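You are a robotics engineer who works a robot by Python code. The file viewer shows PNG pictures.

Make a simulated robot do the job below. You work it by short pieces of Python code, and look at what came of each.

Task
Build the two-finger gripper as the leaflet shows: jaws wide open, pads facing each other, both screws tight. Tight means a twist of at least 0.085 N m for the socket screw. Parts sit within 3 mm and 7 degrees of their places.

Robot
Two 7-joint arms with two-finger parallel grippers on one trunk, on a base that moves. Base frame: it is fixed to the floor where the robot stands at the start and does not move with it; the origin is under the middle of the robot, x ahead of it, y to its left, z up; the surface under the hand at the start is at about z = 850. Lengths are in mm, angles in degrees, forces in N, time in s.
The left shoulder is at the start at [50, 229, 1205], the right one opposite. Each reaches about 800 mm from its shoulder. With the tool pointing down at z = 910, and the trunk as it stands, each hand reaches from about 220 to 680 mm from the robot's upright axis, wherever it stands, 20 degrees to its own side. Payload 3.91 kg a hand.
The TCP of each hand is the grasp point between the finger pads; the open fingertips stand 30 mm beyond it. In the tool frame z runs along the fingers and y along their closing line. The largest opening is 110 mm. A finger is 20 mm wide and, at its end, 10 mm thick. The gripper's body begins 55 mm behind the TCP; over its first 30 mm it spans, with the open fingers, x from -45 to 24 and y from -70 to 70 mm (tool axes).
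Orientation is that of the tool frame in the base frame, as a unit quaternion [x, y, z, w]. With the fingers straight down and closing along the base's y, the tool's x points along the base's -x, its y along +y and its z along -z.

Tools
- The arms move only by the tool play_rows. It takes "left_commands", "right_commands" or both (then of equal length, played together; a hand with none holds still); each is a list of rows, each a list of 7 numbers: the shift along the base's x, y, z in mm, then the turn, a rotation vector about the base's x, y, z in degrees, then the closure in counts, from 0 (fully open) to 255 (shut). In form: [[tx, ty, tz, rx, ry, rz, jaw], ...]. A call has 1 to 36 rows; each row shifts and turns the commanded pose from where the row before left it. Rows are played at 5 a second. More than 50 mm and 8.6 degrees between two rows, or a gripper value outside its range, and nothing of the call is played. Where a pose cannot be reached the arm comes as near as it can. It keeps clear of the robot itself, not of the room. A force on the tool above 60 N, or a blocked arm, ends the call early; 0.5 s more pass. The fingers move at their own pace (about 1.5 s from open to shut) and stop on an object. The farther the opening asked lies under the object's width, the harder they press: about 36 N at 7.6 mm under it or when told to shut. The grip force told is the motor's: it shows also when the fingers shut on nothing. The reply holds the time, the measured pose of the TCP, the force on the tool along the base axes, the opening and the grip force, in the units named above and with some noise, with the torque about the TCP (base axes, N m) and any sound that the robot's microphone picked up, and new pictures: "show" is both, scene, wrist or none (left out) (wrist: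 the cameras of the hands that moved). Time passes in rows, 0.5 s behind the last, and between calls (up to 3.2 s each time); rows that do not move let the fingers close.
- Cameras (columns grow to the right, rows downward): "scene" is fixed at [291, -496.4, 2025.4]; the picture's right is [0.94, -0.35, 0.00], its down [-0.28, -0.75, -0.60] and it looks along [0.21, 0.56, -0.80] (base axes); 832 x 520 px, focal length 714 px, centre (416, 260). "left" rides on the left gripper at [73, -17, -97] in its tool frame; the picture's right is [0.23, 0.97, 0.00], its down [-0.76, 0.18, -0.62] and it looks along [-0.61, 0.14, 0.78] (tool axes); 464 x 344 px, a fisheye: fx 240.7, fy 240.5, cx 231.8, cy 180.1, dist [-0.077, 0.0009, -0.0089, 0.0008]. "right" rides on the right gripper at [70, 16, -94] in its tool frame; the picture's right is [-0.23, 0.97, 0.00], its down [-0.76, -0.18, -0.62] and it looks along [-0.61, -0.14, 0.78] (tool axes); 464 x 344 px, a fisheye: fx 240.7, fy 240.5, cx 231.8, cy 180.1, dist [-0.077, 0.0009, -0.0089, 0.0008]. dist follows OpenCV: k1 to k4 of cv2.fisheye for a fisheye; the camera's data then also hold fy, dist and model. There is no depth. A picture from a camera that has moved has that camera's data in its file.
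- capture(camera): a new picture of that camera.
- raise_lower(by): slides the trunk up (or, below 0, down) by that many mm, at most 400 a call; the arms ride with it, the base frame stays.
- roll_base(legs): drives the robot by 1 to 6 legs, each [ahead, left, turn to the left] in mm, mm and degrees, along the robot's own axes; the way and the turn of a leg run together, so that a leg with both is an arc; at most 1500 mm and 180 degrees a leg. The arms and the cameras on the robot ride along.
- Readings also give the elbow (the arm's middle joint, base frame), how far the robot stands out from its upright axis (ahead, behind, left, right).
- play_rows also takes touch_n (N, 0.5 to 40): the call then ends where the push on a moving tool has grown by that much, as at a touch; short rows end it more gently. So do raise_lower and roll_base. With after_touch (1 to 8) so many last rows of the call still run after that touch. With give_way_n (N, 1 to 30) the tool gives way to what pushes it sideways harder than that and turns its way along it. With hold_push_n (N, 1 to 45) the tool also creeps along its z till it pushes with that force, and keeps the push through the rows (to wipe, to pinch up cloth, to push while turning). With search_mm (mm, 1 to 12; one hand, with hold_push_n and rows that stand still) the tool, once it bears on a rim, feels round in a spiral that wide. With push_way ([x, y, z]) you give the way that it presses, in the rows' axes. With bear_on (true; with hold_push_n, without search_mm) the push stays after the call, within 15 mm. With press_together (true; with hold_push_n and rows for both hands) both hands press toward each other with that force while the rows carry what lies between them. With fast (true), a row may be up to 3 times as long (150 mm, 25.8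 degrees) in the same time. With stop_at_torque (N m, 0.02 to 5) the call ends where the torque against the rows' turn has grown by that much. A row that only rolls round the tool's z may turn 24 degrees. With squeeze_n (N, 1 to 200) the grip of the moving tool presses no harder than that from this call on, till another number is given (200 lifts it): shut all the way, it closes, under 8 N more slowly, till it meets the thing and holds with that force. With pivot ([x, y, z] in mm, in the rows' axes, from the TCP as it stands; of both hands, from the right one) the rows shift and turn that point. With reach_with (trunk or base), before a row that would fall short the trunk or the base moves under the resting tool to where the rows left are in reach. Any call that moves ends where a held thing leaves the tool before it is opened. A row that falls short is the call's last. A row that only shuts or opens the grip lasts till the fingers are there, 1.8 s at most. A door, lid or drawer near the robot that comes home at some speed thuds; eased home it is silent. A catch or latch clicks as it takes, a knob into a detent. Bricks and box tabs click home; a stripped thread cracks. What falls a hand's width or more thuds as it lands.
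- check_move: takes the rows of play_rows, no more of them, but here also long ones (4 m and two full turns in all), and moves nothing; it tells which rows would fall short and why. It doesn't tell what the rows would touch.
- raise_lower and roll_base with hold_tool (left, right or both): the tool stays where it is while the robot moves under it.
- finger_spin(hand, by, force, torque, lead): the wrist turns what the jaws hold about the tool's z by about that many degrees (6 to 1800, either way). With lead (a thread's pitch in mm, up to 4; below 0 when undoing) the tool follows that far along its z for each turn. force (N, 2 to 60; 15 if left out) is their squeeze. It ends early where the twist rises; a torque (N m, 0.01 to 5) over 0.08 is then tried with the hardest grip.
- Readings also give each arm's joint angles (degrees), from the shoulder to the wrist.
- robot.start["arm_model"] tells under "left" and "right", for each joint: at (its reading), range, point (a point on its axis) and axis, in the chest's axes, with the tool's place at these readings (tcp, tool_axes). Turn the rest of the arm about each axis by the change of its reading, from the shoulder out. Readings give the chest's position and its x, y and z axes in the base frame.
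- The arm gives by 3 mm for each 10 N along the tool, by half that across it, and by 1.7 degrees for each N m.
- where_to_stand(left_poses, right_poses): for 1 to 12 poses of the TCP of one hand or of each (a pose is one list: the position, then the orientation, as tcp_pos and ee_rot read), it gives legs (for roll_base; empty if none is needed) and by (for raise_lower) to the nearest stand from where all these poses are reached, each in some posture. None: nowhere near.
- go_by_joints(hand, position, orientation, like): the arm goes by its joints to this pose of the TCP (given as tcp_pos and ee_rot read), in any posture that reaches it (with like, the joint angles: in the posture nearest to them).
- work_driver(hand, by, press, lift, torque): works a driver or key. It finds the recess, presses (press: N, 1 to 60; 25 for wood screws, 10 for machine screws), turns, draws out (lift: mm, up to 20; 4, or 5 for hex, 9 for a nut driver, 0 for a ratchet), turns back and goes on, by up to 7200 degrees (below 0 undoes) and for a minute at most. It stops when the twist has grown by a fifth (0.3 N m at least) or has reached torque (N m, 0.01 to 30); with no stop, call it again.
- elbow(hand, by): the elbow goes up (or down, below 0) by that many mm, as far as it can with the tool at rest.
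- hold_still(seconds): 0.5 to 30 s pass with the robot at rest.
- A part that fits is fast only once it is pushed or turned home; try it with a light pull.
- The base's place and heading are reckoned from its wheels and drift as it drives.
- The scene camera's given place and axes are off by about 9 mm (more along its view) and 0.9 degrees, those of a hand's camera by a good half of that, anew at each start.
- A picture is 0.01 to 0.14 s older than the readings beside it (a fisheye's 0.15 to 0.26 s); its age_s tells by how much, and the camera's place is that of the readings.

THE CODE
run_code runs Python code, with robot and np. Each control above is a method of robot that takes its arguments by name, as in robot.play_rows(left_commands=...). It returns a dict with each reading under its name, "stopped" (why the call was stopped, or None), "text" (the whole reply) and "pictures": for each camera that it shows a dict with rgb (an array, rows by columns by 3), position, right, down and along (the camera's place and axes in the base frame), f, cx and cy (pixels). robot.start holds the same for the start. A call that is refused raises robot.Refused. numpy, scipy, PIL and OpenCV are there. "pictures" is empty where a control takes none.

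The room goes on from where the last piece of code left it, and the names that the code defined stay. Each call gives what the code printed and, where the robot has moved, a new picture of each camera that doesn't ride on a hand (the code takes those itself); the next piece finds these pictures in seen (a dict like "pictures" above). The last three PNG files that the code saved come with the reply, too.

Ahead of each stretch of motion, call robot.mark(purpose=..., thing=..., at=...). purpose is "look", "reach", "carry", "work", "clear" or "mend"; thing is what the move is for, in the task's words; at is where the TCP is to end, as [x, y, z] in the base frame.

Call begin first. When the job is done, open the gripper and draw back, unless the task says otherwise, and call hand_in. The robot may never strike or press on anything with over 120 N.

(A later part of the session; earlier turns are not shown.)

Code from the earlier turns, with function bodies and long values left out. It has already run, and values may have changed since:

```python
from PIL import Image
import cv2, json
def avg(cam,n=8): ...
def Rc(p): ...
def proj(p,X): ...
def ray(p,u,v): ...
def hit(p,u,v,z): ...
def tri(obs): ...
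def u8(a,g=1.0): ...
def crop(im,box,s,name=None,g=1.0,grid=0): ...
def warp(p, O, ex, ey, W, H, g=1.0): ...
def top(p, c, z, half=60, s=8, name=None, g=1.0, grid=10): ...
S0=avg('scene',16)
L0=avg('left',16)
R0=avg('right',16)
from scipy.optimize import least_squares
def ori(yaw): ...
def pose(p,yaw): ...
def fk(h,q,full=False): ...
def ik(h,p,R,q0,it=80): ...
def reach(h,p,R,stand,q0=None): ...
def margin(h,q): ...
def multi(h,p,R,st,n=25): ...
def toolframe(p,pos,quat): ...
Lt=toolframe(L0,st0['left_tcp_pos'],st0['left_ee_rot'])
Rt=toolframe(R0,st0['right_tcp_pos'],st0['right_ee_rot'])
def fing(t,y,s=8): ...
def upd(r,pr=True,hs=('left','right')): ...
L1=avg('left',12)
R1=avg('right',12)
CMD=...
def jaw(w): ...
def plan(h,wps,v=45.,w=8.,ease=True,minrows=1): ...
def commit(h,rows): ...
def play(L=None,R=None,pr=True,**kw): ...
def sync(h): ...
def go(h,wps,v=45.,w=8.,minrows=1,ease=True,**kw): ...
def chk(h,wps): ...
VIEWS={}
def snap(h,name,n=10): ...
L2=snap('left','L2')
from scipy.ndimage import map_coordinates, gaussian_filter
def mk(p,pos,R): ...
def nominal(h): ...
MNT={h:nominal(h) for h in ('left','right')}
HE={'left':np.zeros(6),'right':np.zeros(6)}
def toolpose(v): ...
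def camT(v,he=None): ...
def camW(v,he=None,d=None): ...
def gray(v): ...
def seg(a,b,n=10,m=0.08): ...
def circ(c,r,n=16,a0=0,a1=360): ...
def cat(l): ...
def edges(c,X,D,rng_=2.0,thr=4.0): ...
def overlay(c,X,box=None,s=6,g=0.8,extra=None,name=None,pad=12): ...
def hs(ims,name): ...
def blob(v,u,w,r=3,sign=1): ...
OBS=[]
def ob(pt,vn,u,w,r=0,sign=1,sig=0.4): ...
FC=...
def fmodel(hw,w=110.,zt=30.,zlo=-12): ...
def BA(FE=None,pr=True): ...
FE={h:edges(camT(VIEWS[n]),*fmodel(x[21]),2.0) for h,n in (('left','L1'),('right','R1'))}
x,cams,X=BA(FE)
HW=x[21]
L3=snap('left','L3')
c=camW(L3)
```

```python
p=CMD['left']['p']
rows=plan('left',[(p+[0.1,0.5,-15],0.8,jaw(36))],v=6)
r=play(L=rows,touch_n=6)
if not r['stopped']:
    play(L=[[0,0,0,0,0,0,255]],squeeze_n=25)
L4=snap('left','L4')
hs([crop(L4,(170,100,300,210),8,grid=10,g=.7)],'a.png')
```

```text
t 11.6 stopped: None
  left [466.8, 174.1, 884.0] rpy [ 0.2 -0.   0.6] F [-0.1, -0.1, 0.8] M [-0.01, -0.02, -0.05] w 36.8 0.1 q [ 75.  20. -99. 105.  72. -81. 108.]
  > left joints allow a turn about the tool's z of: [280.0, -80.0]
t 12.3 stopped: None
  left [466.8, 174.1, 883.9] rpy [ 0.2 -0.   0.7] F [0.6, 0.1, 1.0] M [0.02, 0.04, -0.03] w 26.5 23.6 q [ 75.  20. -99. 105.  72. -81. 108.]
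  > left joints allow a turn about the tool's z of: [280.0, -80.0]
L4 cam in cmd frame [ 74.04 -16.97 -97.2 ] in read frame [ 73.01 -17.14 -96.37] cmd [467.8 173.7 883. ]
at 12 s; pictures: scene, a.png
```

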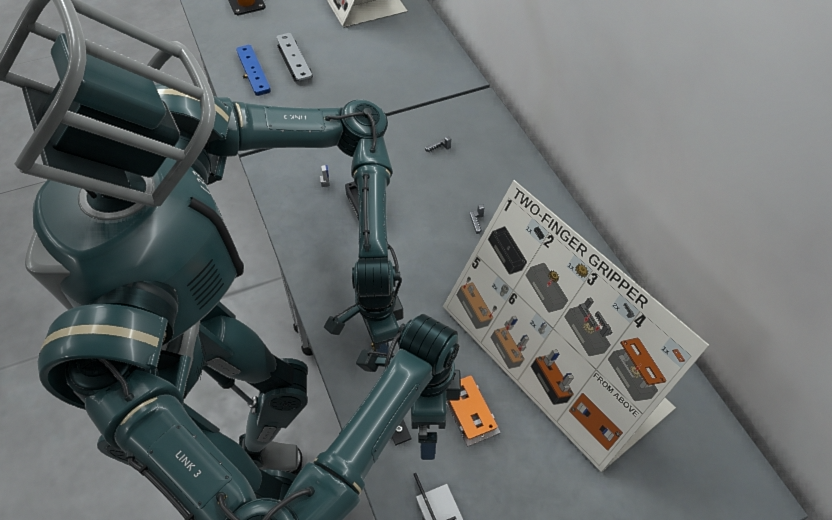

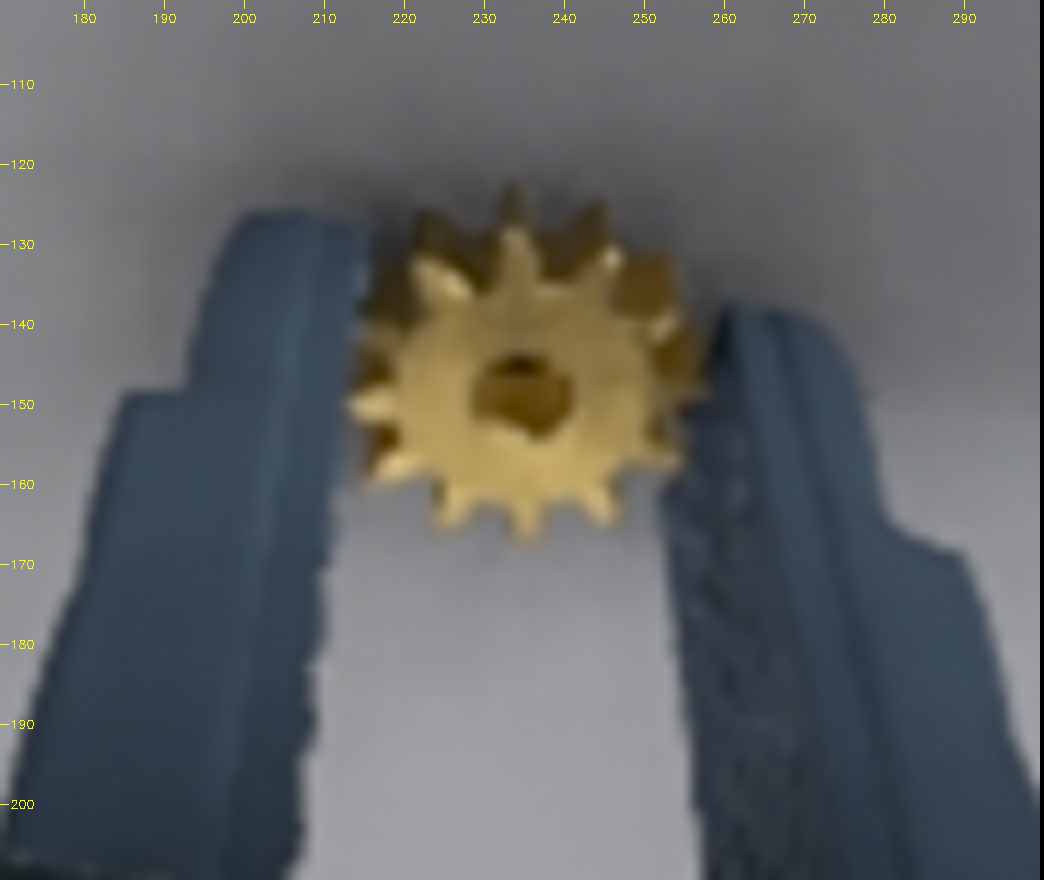

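```python
robot.mark(purpose='carry',thing='gear',at=[550.8,513,904])
p=CMD['left']['p']
go('left',[(p+[3,10,35],None,None),((490,260,950),2,None),((550.8,512.5,952),2,None)],v=42)
L5=snap('left','L5')
crop(L5,(130,60,350,210),6.5,'a.png',grid=10,g=.7)
top(camW(L5),(550.8,513),877.7,(40,70),10,'b.png',g=.7)
```

```text
t 15.1 stopped: None
  left [551.1, 513.1, 950.4] rpy [-0.1  0.1  1.8] F [-0.3, -0.2, -0.2] M [0.02, 0.01, -0.01] w 26.5 22.8 q [ 79.  86. -93. 124.  82. -79.  60.]
  > left joints allow a turn about the tool's z of: [230.0, -110.0]
L5 cam in cmd frame [ 74.72 -16.5  -96.4 ] in read frame [ 75.19 -17.5  -97.81] cmd [550.8 512.5 952. ]
at 15 s; pictures: scene, a.png, b.png
```

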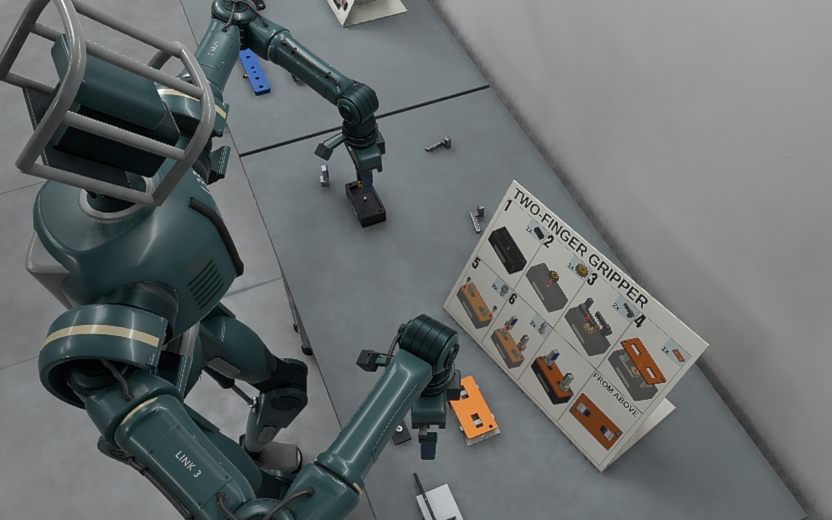

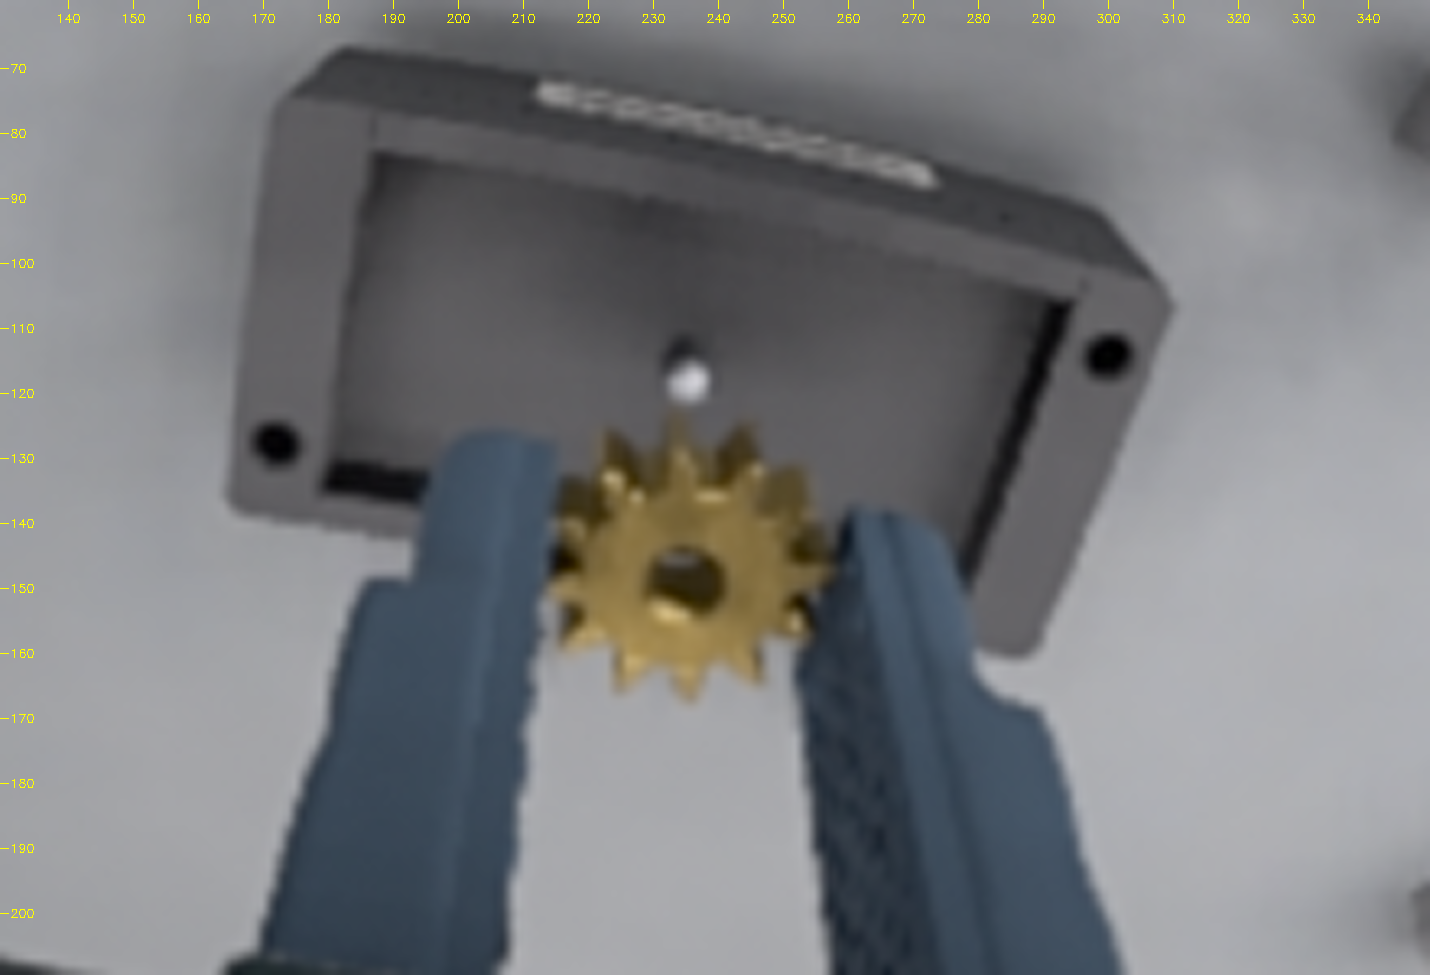

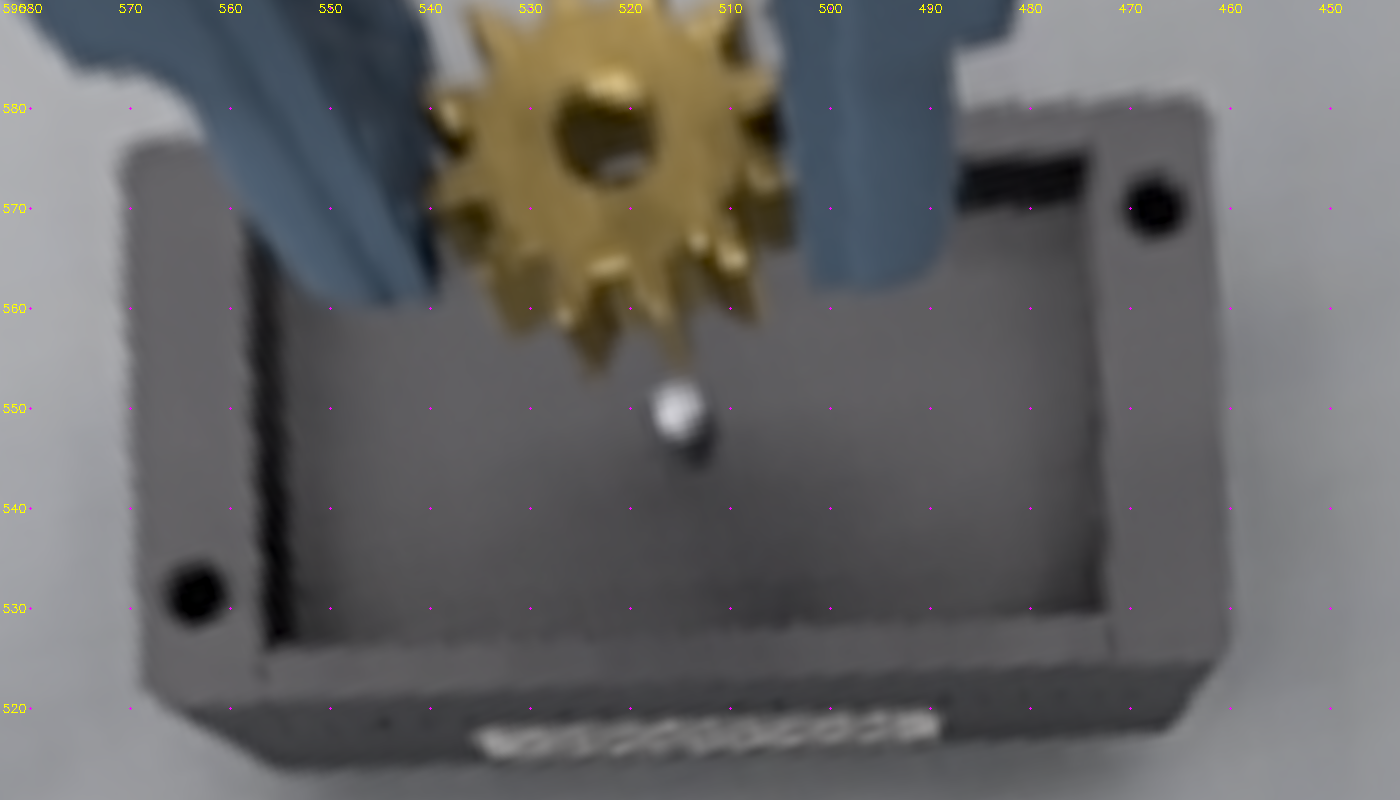

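```python
def Rz(a): return cv2.Rodrigues(np.radians([0,0,float(a)]))[0]
def boxhit(o,X,lo,hi,R=np.eye(3),t=np.zeros(3),eps=0.6):
    o=(o-t)@R;X=(X-t)@R;d=X-o;L=np.linalg.norm(d,axis=1);d=np.where(abs(d)<1e-9,1e-9,d)
    t0=(np.array(lo)-o)/d;t1=(np.array(hi)-o)/d;a=np.minimum(t0,t1).max(1);b=np.maximum(t0,t1).min(1)
    return (np.minimum(b,1)-a)*L>eps
def handocc(v,Xw,held=None,m=1.5):
    T,Rt_=toolpose(v)
    if v.get('d') is not None: T=T+v['d'][:3]
    X=(Xw-T)@Rt_;o=camT(v)['position'];w=v['st'][v['h']+'_gripper_width']/2
    bx=[([-45,-75,-90],[26,75,-53])]
    for s in(-1,1):
        for th,z1 in((10.5,30),(17,2)):
            ys=sorted([s*(w-m),s*(w+th+m)]);bx.append(([-10-m,ys[0],-60],[10+m,ys[1],z1+m]))
    bx+=list(held or v.get('held',[]))
    return np.any([boxhit(o,X,lo,hi) for lo,hi in bx],0)
def fit(model,P0,sig,vns,fithe=(),fitd=True,iters=(3.,2.,1.5,1.2),dsig=(.8,.1),pr=True,extra=None,thr=3.,sigpx=0.3,frame='world',hesig=(.5,.15)):
    """model(P,camera position,view name)->(X,D) ; P0 dict; sig dict of free parameters -> prior sigma"""
    keys=list(sig);P=dict(P0);nk=len(keys);he0={h:HE[h].copy() for h in fithe}
    x=np.r_[[P[k] for k in keys],np.ravel([he0[h] for h in fithe]),np.zeros(6*len(vns) if fitd else 0)]
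    def un(x):
        Q=dict(P0);Q.update(zip(keys,x[:nk]));he=dict(HE)
        for i,h in enumerate(fithe): he[h]=x[nk+6*i:nk+6*i+6]
        o=nk+6*len(fithe);cs={};ds={}
        for i,vn in enumerate(vns):
            v=VIEWS[vn];ds[vn]=x[o+6*i:o+6*i+6] if fitd else v.get('d')
            cs[vn]=camW(v,he[v['h']],ds[vn]) if frame=='world' else camT(v,he[v['h']])
        return Q,he,cs,ds
    for vn in vns:
        v=VIEWS[vn]
        if 'spl' not in v: edges(v,np.array([[500.,0,850]]),np.array([[1.,0,0]]))
    for rg in iters:
        Q,he,cs,ds=un(x);E={};Qv=dict(Q)
        for vn in vns:
            out=model(Q,cs[vn]['position'],vn,True);X,D=out[:2];m,n,ok=edges(cs[vn],X,D,rg,thr)
            if len(out)>2: ok&=out[2]
            if frame=='world': ok&=~handocc(VIEWS[vn],X)
            E[vn]=(m,n,ok,cs[vn]['position'].copy())
        def f(x):
            Q,he,cs,ds=un(x);res=[]
            for vn in vns:
                m,n,ok,o=E[vn];e=((proj(cs[vn],model(Q,o,vn,False)[0])-m)*n).sum(1)[ok]/sigpx
                res.append(e/(1+e**2/2.)**0.35)
                if fitd: res.append(ds[vn]/np.repeat(dsig,3))
            res.append([(Q[k]-P0[k])/sig[k] for k in keys])
            for h in fithe: res.append((he[h]-he0[h])/np.repeat(hesig,3))
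            if extra: res.append(extra(Q,he,cs))
            return np.concatenate(res)
        s=least_squares(f,x,method='lm',diff_step=None,x_scale=1.0,max_nfev=400);x=s.x
    Q,he,cs,ds=un(x);sd=np.sqrt(np.diag(np.linalg.inv(s.jac.T@s.jac)))
    if pr:
        print({k:'%.2f±%.2f'%(Q[k],sd[i]) for i,k in enumerate(keys)})
        for i,h in enumerate(fithe): print('HE',h,he[h],sd[nk+6*i:nk+6*i+6])
        for vn in vns:
            m,n,ok,o=E[vn];e=((proj(cs[vn],model(Q,o,vn,False)[0])-m)*n).sum(1)[ok];print(' ',vn,ok.sum(),'med %.2f rms %.2f'%(np.median(abs(e)),e.std()),ds[vn])
    return dict(P=Q,he=he,cs=cs,ds=ds,E=E,model=model)
def show(F,vn,s=6,g=.7,pad=10):
    m,n,ok,o=F['E'][vn];X=F['model'](F['P'],o,vn,False)[0];return overlay(F['cs'][vn],X[ok],s=s,g=g,extra=m[ok],pad=pad)
def place(l,x,y,z,yaw):
    X,D=cat(l);R=Rz(yaw);return X@R.T+[x,y,z],D@R.T
def hbody(P):
    a,b,pa,pb,h,dp=[P[k] for k in('a','b','pa','pb','h','dp')]
    return [([-b,-a,-h],[b,a,-dp]),([-b,-a,-h],[-pb,a,0]),([pb,-a,-h],[b,a,0]),([-b,-a,-h],[b,-pa,0]),([-b,pa,-h],[b,a,0])]
def hmodel(P,o,vn,vis):
    a,b,pa,pb,h,dp=[P[k] for k in('a','b','pa','pb','h','dp')];l=[]
    for s in(-1,1):
        l+=[seg([s*b,-a,0],[s*b,a,0],24),seg([-b,s*a,0],[b,s*a,0],14,.1),seg([s*pb,-pa,0],[s*pb,pa,0],20),seg([-pb,s*pa,0],[pb,s*pa,0],12),
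            seg([s*b,-a,-h],[s*b,a,-h],12),seg([-b,s*a,-h],[b,s*a,-h],8,.1),seg([s*pb,-pa,-dp],[s*pb,pa,-dp],12),seg([-pb,s*pa,-dp],[pb,s*pa,-dp],8),circ([s*P['hx'],-s*P['hy'],0],P['hr'],12)]
    X,D=place(l,P['x'],P['y'],P['z'],P['yaw'])
    if not vis: return X,D
    R=Rz(P['yaw']);t=np.array([P['x'],P['y'],P['z']])
    ok=~np.any([boxhit(o,X,lo,hi,R,t,.3) for lo,hi in hbody(P)+VIEWS[vn].get('hocc',[])],0)
    return X,D,ok
def fingres(Q,he,cs,hands=('left',)):
    res=[]
    for h in hands:
        c=camT(VIEWS['L1' if h=='left' else 'R1'],he[h]);m,n,ok=FE[h]
        res+=[(proj(c,[sx*HW,sy*55,30])-uv)/0.4 for (sx,sy),uv in FC[h]]+[(((proj(c,fmodel(HW)[0])-m)*n).sum(1)*ok)/0.4]
    return np.concatenate(res)
L5['held']=[([-16,-16,22],[16,16,35])]
HP0=dict(x=550.6,y=514.8,z=877.7,yaw=2.3,a=54.3,b=28,pa=42,pb=22.7,h=29,dp=9,hx=17.5,hy=48.6,hr=2.9)
F=fit(hmodel,HP0,dict(x=5,y=5,z=5,yaw=2,a=2,b=2,pa=2,pb=2,h=3,dp=3,hx=2,hy=2,hr=1),['L1','L2','L5'],fithe=('left',),extra=fingres,hesig=(1.5,.3))
hs([show(F,'L5',8)],'a.png');hs([show(F,'L1',8),show(F,'L2',8)],'b.png')
```

```text
{'x': '550.22±0.63', 'y': '514.35±0.62', 'z': '880.48±0.80', 'yaw': '2.62±0.12', 'a': '53.95±0.17', 'b': '27.80±0.09', 'pa': '41.97±0.14', 'pb': '22.93±0.09', 'h': '31.21±0.22', 'dp': '9.90±0.19', 'hx': '16.87±0.10', 'hy': '48.12±0.16', 'hr': '3.06±0.05'}
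HE left [-0.19 -1.27 -1.04 -0.16 -0.3  -0.24] [0.26 0.32 0.23 0.09 0.12 0.1 ]
  L1 199 med 0.19 rms 0.38 [-0.63  1.13 -0.57  0.07  0.02 -0.02]
  L2 192 med 0.10 rms 0.27 [ 0.34 -0.36  0.   -0.02 -0.01  0.04]
  L5 143 med 0.17 rms 0.29 [ 0.31 -0.76  0.49 -0.02  0.01 -0.06]
at 15 s; pictures: a.png, b.png
```

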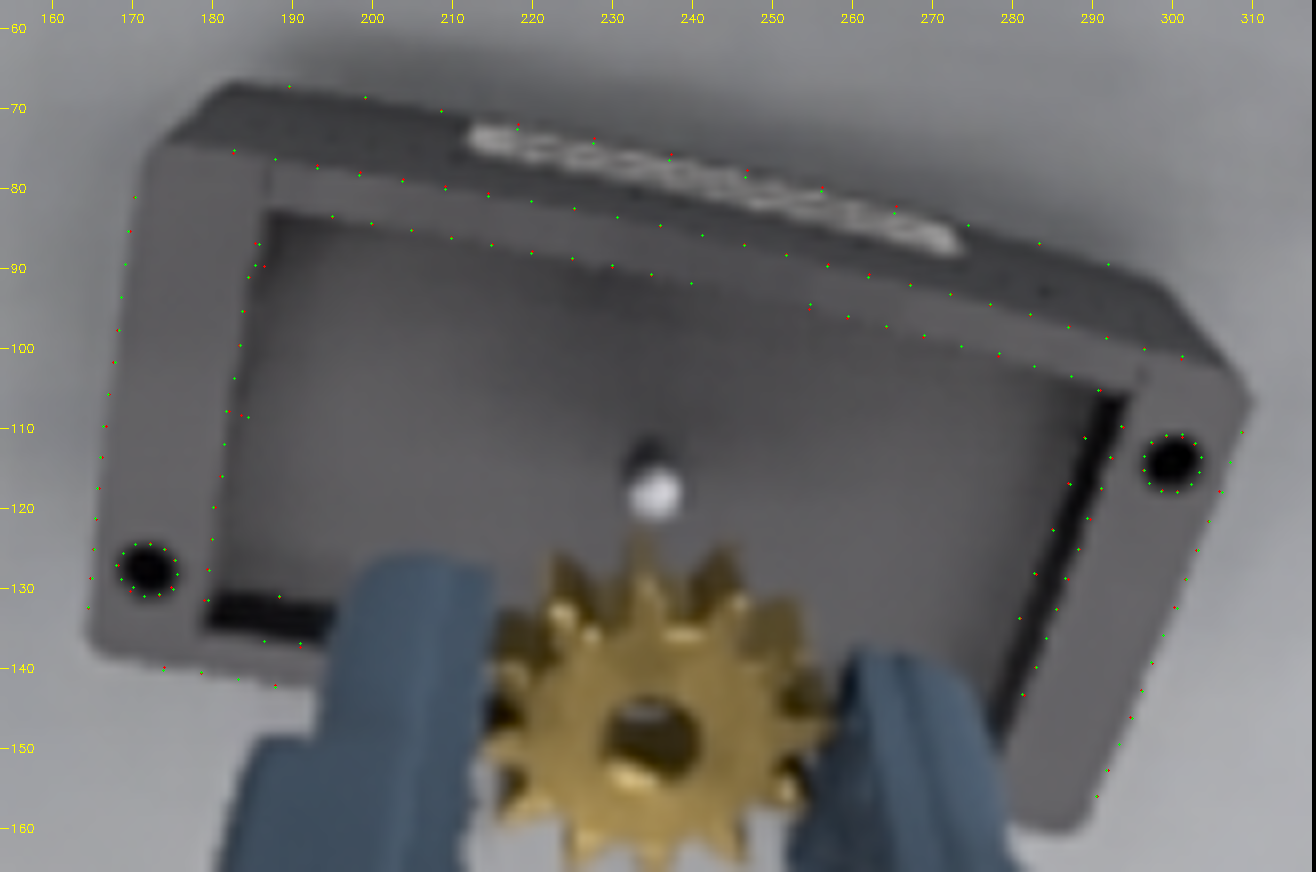

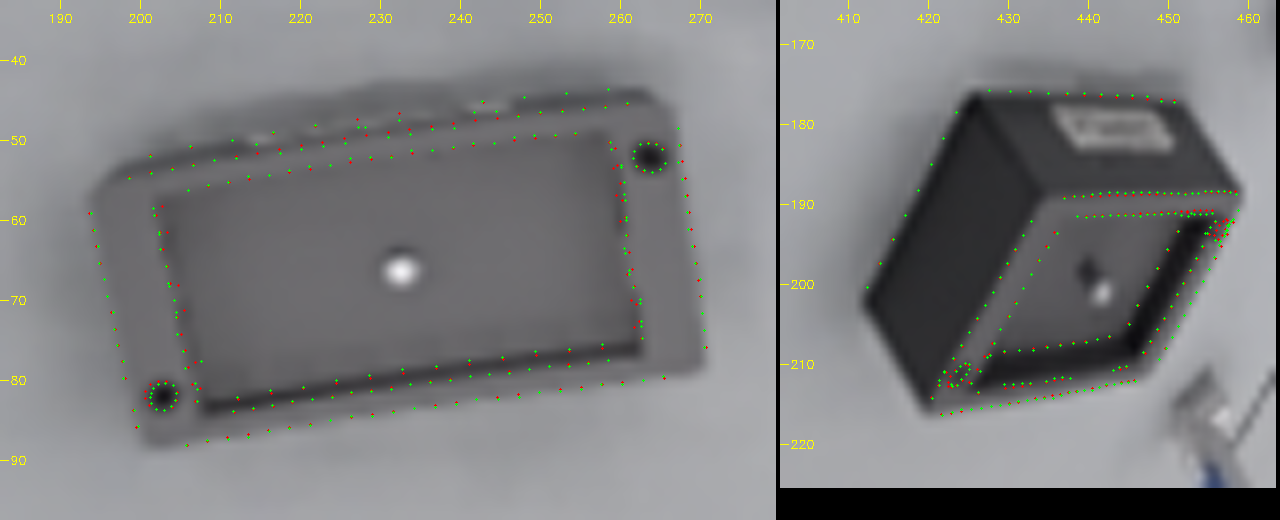

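```python
HE.update(F['he']);HP=dict(F['P'])
for vn,d in F['ds'].items(): VIEWS[vn]['d']=d
def gmodel(P,o,vn,vis,sgn=1):
    l=[circ([0,0,0],P['rb'],20)]
    for k in range(12):
        R=Rz(30*k+15)
        for s in(-1,1): l.append(seg(R@[10.2,s*P['t0'],0],R@[13.6,s*P['t1'],0],4,.15))
        l.append(circ([0,0,0],P['rr'],1,30*k,30*k+1))
    X,D=place(l,P['x'],P['y'],P['z'],P['yaw'])
    return X,D
G=fit(gmodel,dict(x=0,y=0,z=25,yaw=0,rb=3.4,t0=1.7,t1=.5,rr=9.5),dict(x=2,y=1,z=2,yaw=3,rb=.5,t0=.3,t1=.3,rr=.2),['L4','L5'],fitd=False,frame='tool',iters=(2,1.5,1.2),thr=6)
hs([show(G,'L4',12),show(G,'L5',12)],'a.png')
def tp(v):
    T,R=toolpose(v);d=v.get('d')
    if d is not None: T=T+d[:3];R=cv2.Rodrigues(np.radians(d[3:]))[0]@R
    return T,R
T,R=tp(L5);g=T+R@[G['P']['x'],G['P']['y'],G['P']['z']];print(T,g,'pin',hit(F['cs']['L5'],*blob(L5,235.3,118.2,4),HP['z']-1),HP)
print(tri([(F['cs']['L5'],*blob(L5,235.3,118.2,4)),(F['cs']['L2'],*blob(L2,441.7,201.2,2)),(F['cs']['L1'],*blob(L1,232.6,66.4,3))]))
```

```text
{'x': '0.95±0.80', 'y': '0.10±0.21', 'z': '24.06±1.36', 'yaw': '-1.05±0.10', 'rb': '3.86±0.06', 't0': '1.58±0.07', 't1': '0.57±0.07', 'rr': '9.66±0.11'}
  L4 123 med 0.24 rms 0.39 None
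  L5 122 med 0.29 rms 0.45 [ 0.31 -0.76  0.49 -0.02  0.01 -0.06]
[550.03 512.97 951.28] [549.09 513.06 927.22] pin [549.75 514.58 879.48] {'x': np.float64(550.2157790399039), 'y': np.float64(514.3480876553832), 'z': np.float64(880.4841447618967), 'yaw': np.float64(2.6177743487663907), 'a': np.float64(53.95378053332883), 'b': np.float64(27.804625224287857), 'pa': np.float64(41.9711200601423), 'pb': np.float64(22.92650819918976), 'h': np.float64(31.205752917030175), 'dp': np.float64(9.899587247479765), 'hx': np.float64(16.87371481297499), 'hy': np.float64(48.115273227057976), 'hr': np.float64(3.063945837913804)}
(array([550.28, 514.53, 878.9 ]), [np.float64(0.2986225672568119), np.float64(0.12130720098425257), np.float64(0.41282110086245616)])
at 15 s; pictures: a.png
```

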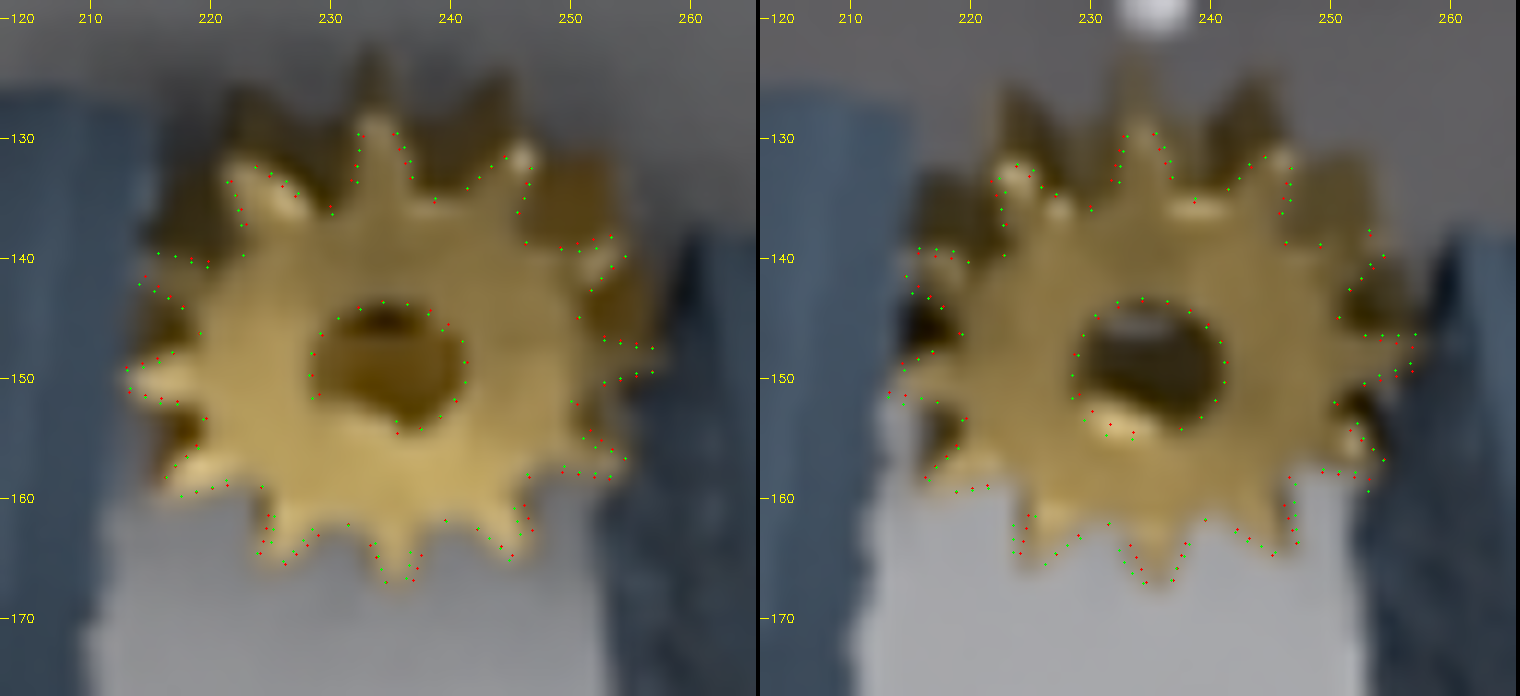

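```python
c=camT(L4)
print('tip top',hit(c,234,128.3,25),'bottom',[hit(c,233.7,121.8,z) for z in (32,33,34)])
p=CMD['left']['p']
go('left',[(p+[0.5,1.2,-34],2.6,None)],v=14)
L6=snap('left','L6');L6['held']=L5['held']
def rel(vn,P=None,free=None,pr=True,model=None,iters=(3.,2.,1.5)):
    """pose of the housing in this view's own frame (camera pose taken as is)"""
    P=dict(P or HP);VIEWS[vn]['d']=None
    return fit(model or hmodel,P,free or dict(x=4,y=4,z=4,yaw=2),[vn],fitd=False,pr=pr,iters=iters)
F6=rel('L6');T,R=toolpose(L6);print('tool',T,'gear',T+R@[0.3,0.1,25])
hs([show(F6,'L6',7)],'a.png')
```

```text
tip top [14.   -3.66 25.  ] bottom [array([14.88, -3.99, 32.  ]), array([14.43, -3.88, 33.  ]), array([13.98, -3.76, 34.  ])]
t 16.3 stopped: None
  left [550.6, 514.4, 916.9] rpy [-0.1  0.1  2.3] F [0.3, -0.3, -0.1] M [0.03, 0.02, 0.02] w 26.5 23.4 q [ 75.  85. -96. 122.  78. -74.  61.]
  > left joints allow a turn about the tool's z of: [230.0, -110.0]
L6 cam in cmd frame [ 73.96 -15.06 -97.3 ] in read frame [ 73.41 -16.38 -98.22] cmd [551.3 513.7 918. ]
{'x': '550.80±0.07', 'y': '515.68±0.08', 'z': '882.03±0.17', 'yaw': '2.77±0.07'}
  L6 114 med 0.28 rms 0.51 None
tool [551.25 516.37 917.94] gear [551.05 516.49 892.94]
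at 16 s; pictures: scene, a.png
```

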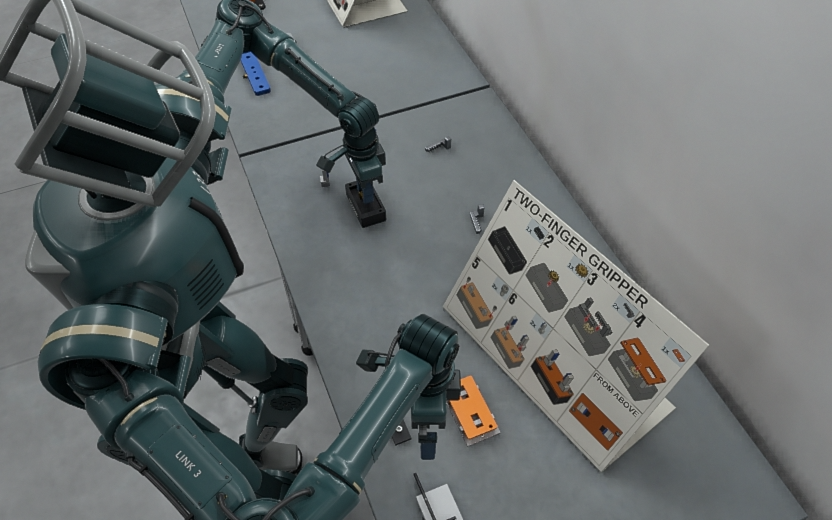

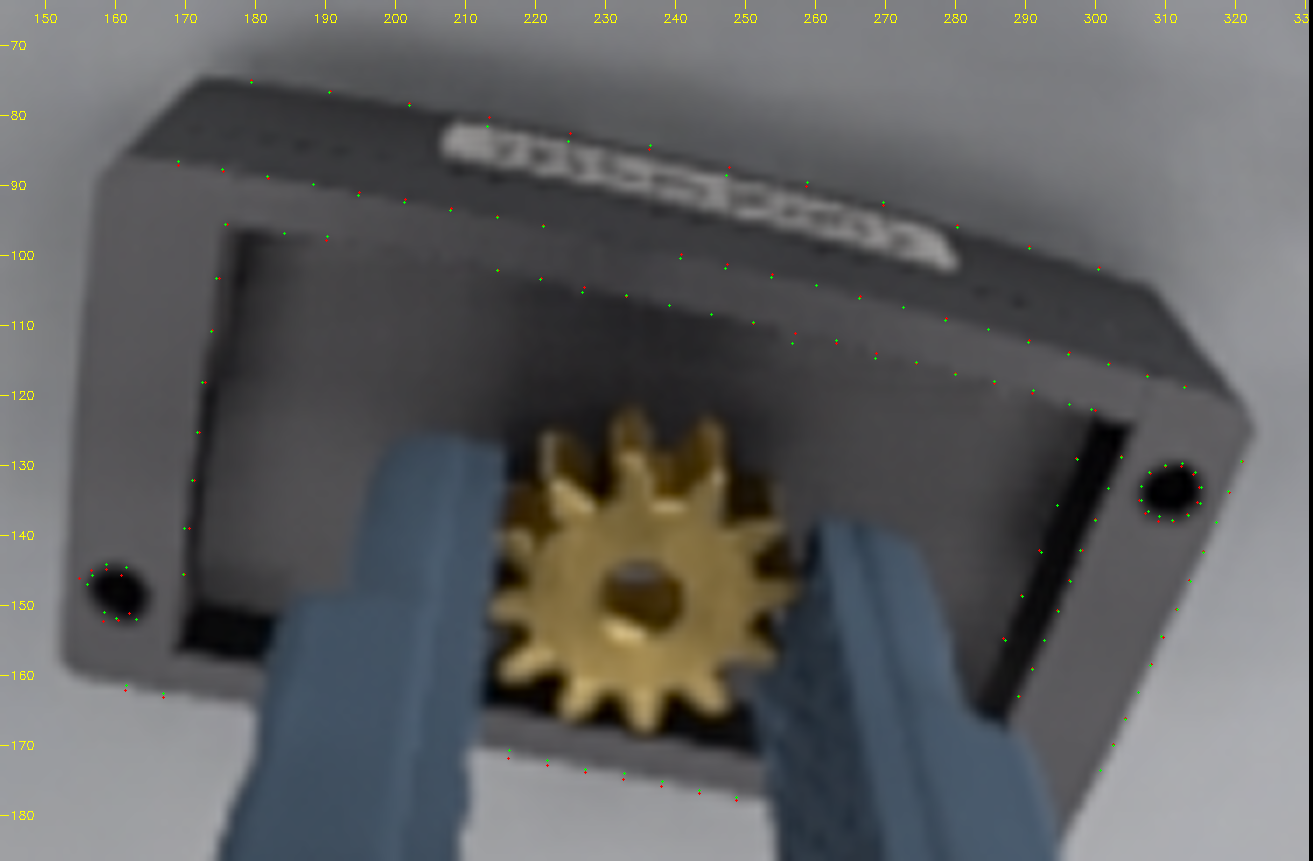

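```python
def rel(vn,P=None,free=None,pr=True,model=None,iters=(5.,4.,3.,2.,1.5,1.5)):
    P=dict(P or HP);VIEWS[vn]['d']=None;free=free or dict(x=4,y=4,z=4,yaw=2)
    v=VIEWS[vn];h=v['h'];dd=toolpose(v)[0]-np.array(v['st'][h+'_tcp_pos'])
    for k,e in zip('xyz',dd*.6): P[k]+=e
    return fit(model or hmodel,P,free,[vn],fitd=False,pr=pr,iters=iters)
F6=rel('L6');T,R=toolpose(L6);print('tool',T,'gear',T+R@[0.3,0.1,25])
hs([show(F6,'L6',7)],'a.png')
```

```text
{'x': '551.46±0.05', 'y': '516.73±0.03', 'z': '880.07±0.08', 'yaw': '2.80±0.06'}
  L6 144 med 0.20 rms 0.36 None
tool [551.25 516.37 917.94] gear [551.05 516.49 892.94]
at 16 s; pictures: a.png
```

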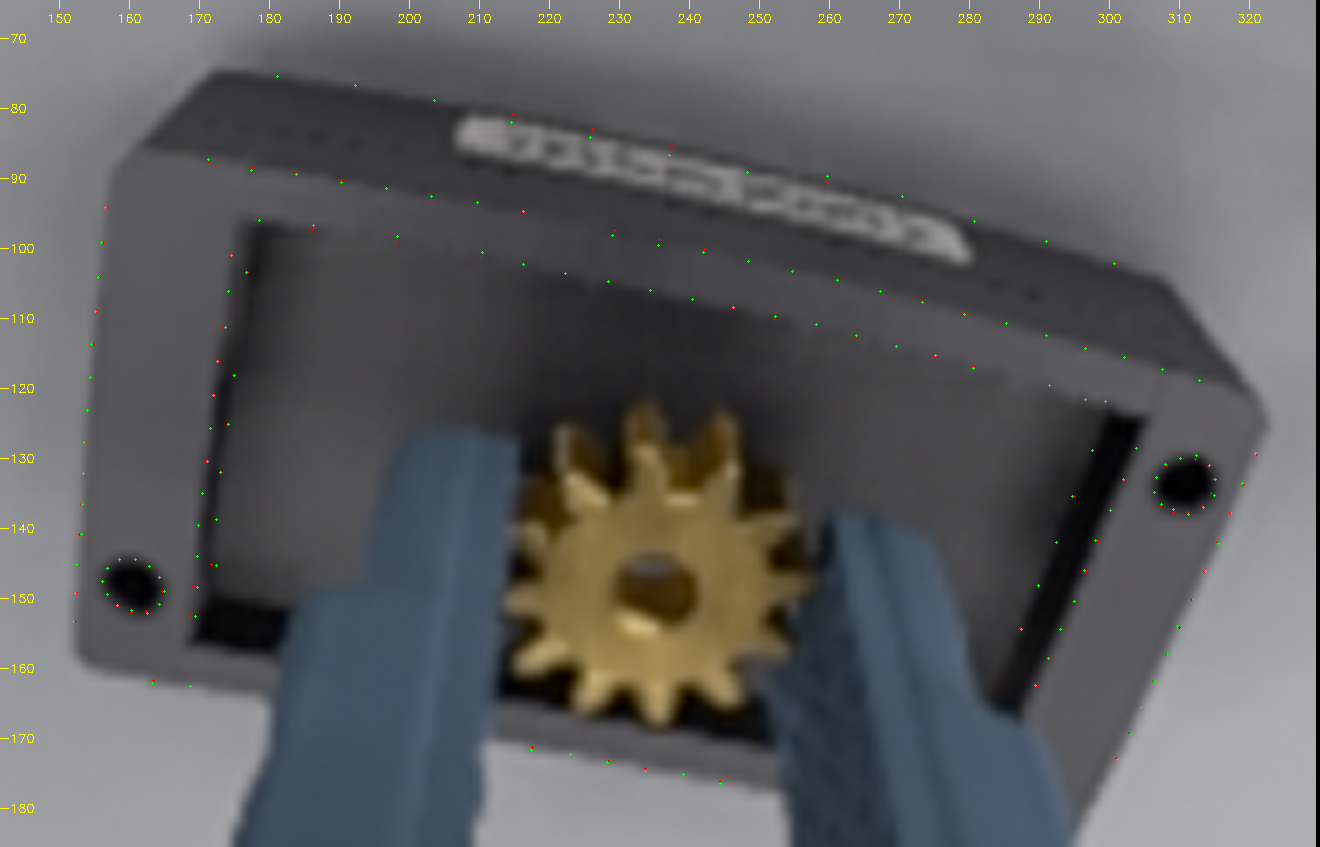

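```python
rows=[[0.35,0.25,-2.5,0,0,0,255]]+[[0,0,-2.5,0,0,0,255]]*3+[[0,0,-1.2,0,0,0,255]]*5
r=play(L=rows,touch_n=4)
L7=snap('left','L7');L7['held']=L5['held']
F7=rel('L7');T,R=toolpose(L7);print('tool',T,'rel',T-[F7['P'][k] for k in 'xyz'])
hs([show(F7,'L7',7)],'a.png')
```

```text
t 18.7 stopped: stopped in row 9 (left hand): the force on the tool changed by as much as was asked; the commanded pose now lies on the row's line, as far along as the tool got
  left [551.1, 513.7, 904.5] rpy [-0.1  0.1  2.3] F [-0.3, -0.2, 0.6] M [0.0, 0.04, 0.02] w 26.5 22.9 q [ 74.  84. -96. 121.  77. -72.  61.]
  > left joints allow a turn about the tool's z of: [230.0, -110.0]
  > stopped in row 9 (left hand): the force on the tool changed by as much as was asked; the commanded pose now lies on the row's line, as far along as the tool got
L7 cam in cmd frame [ 72.95 -17.5  -98.22] in read frame [ 72.95 -17.5  -98.22] cmd [551.1 513.7 904.5]
{'x': '551.90±0.05', 'y': '515.01±0.03', 'z': '880.19±0.08', 'yaw': '2.85±0.05'}
  L7 142 med 0.19 rms 0.31 None
tool [552.   514.59 905.36] rel [ 0.1  -0.42 25.17]
at 19 s; pictures: scene, a.png
```

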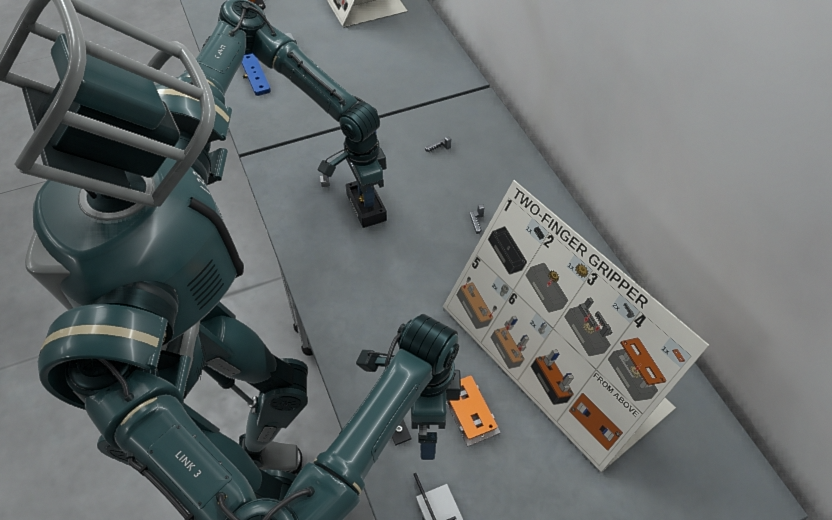

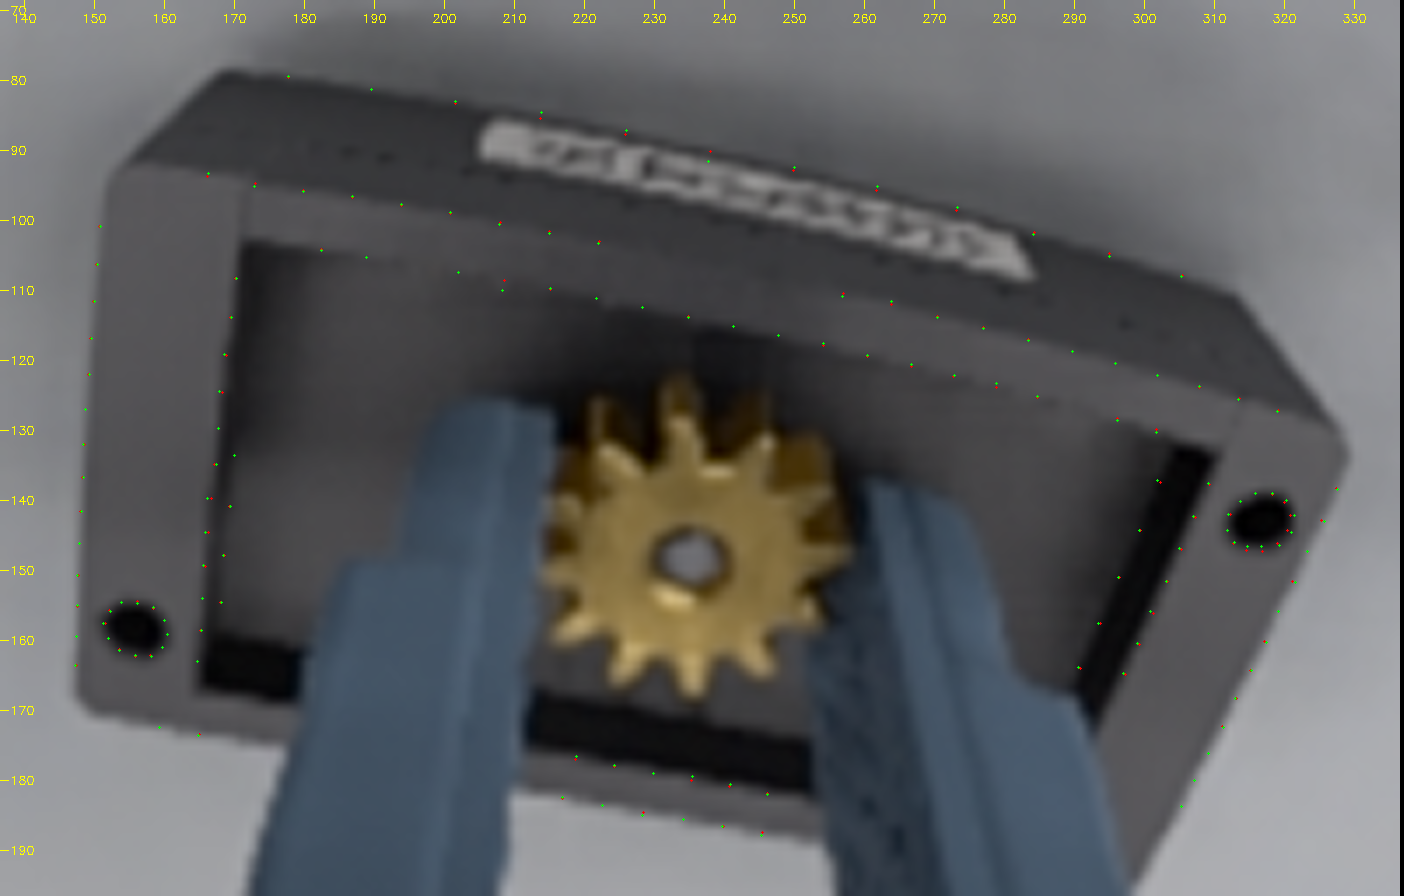

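```python
hs([top(camW(L1),(765,385),857,45,8),top(camW(L1),(765,625),857,45,8)],'a.png')
hs([top(camW(L1),(765,385),873,45,8),top(camW(L1),(765,625),873,45,8)],'b.png')
SC=cams['S']
print(tri([(camW(L1),191.5,187.5),(SC,480.6,207)]),tri([(camW(L1),301,181.5),(SC,447,138.7)]))
print(hit(camW(L1),138,191,850))
```

```text
(array([777.15, 406.82, 872.44]), [np.float64(0.5229481536464821), np.float64(0.5229481536466136)]) (array([786.8 , 625.26, 872.99]), [np.float64(0.13355447119120614), np.float64(0.1335544711911559)])
[793.44 272.32 850.  ]
at 19 s; pictures: a.png, b.png
```

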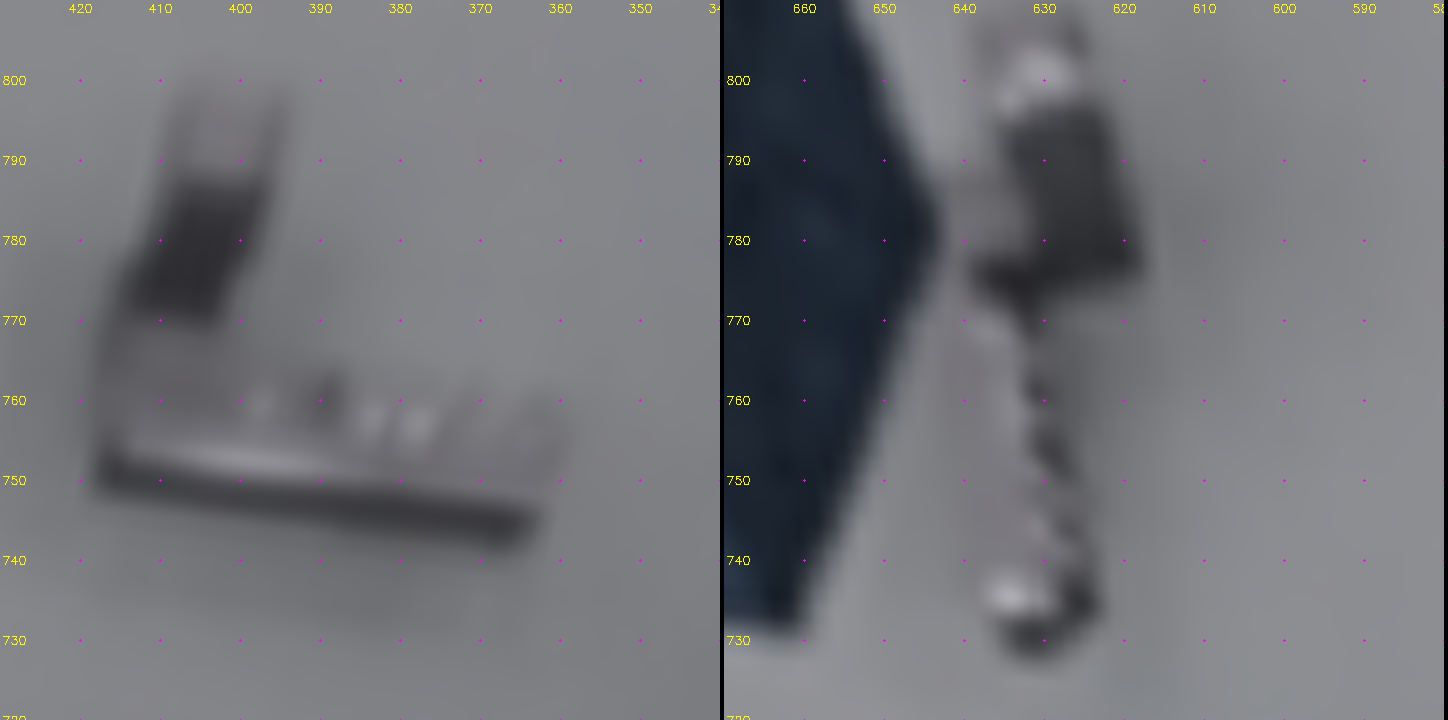

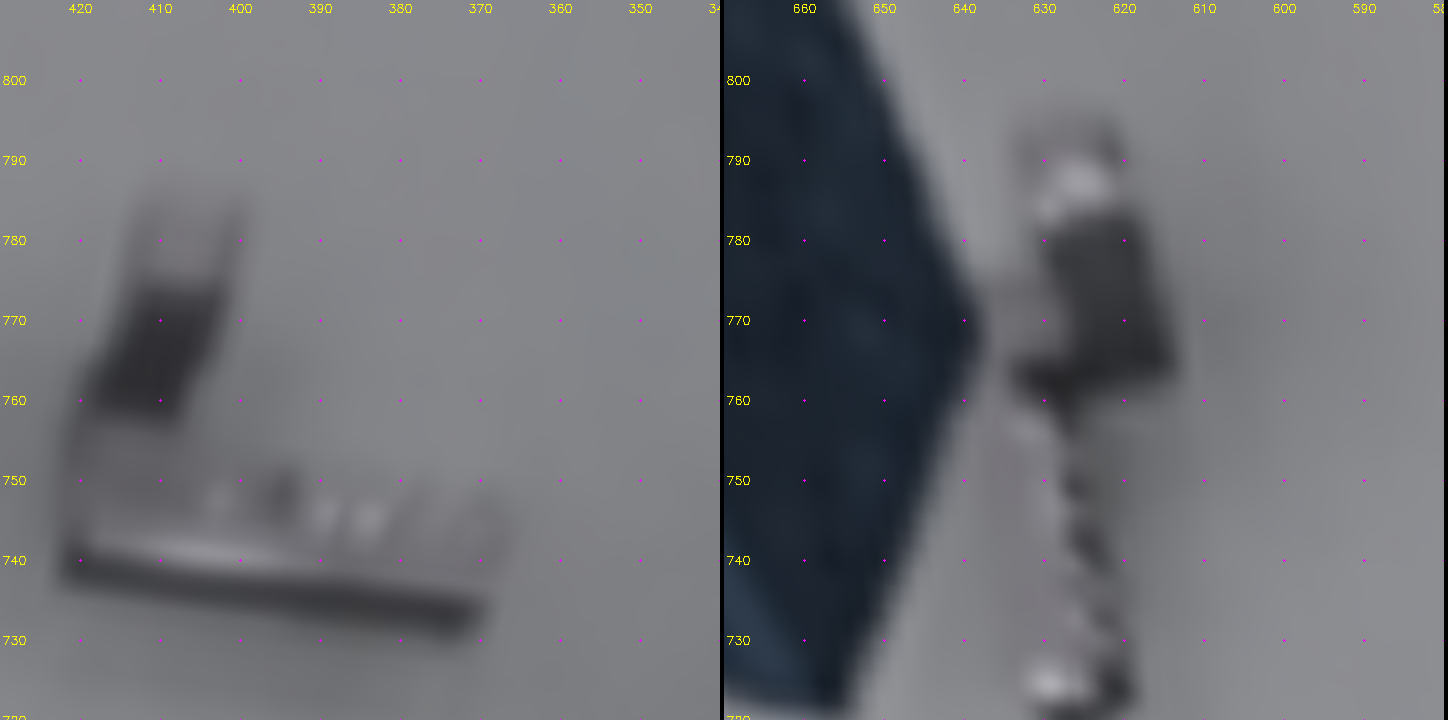

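```python
robot.mark(purpose='clear',thing='gear',at=[551,514,935])
p=CMD['left']['p']
wps=[(p+[0,0,28],None,jaw(36)),((600,490,945),0,None),((774,408,930),-7,jaw(36))]
print(chk('left',wps))
play(L=[[0,0,0,0,0,0,jaw(36)]],pr=False)
robot.mark(purpose='reach',thing='rack',at=[776,408,893])
go('left',wps,v=35)
L8=snap('left','L8',16)
hs([crop(L8,(170,80,300,200),7,grid=10,g=.8),top(camW(L8),(768,393),858,36,10)],'a.png')
```

```text
every row is in reach
t 21.6 stopped: None
  left [773.6, 410.0, 931.6] rpy [ 0.1 -0.2 -6.8] F [-0.4, -0.4, -0.1] M [0.03, 0.02, 0.0] w 36.5 0.0 q [ 79.  42. -88.  61.  85. -82.  32.]
  > left joints allow a turn about the tool's z of: [200.0, -140.0]
L8 cam in cmd frame [ 72.44 -16.45 -97.8 ] in read frame [ 71.5  -17.88 -96.52] cmd [774. 408. 930.]
at 22 s; pictures: scene, a.png
```

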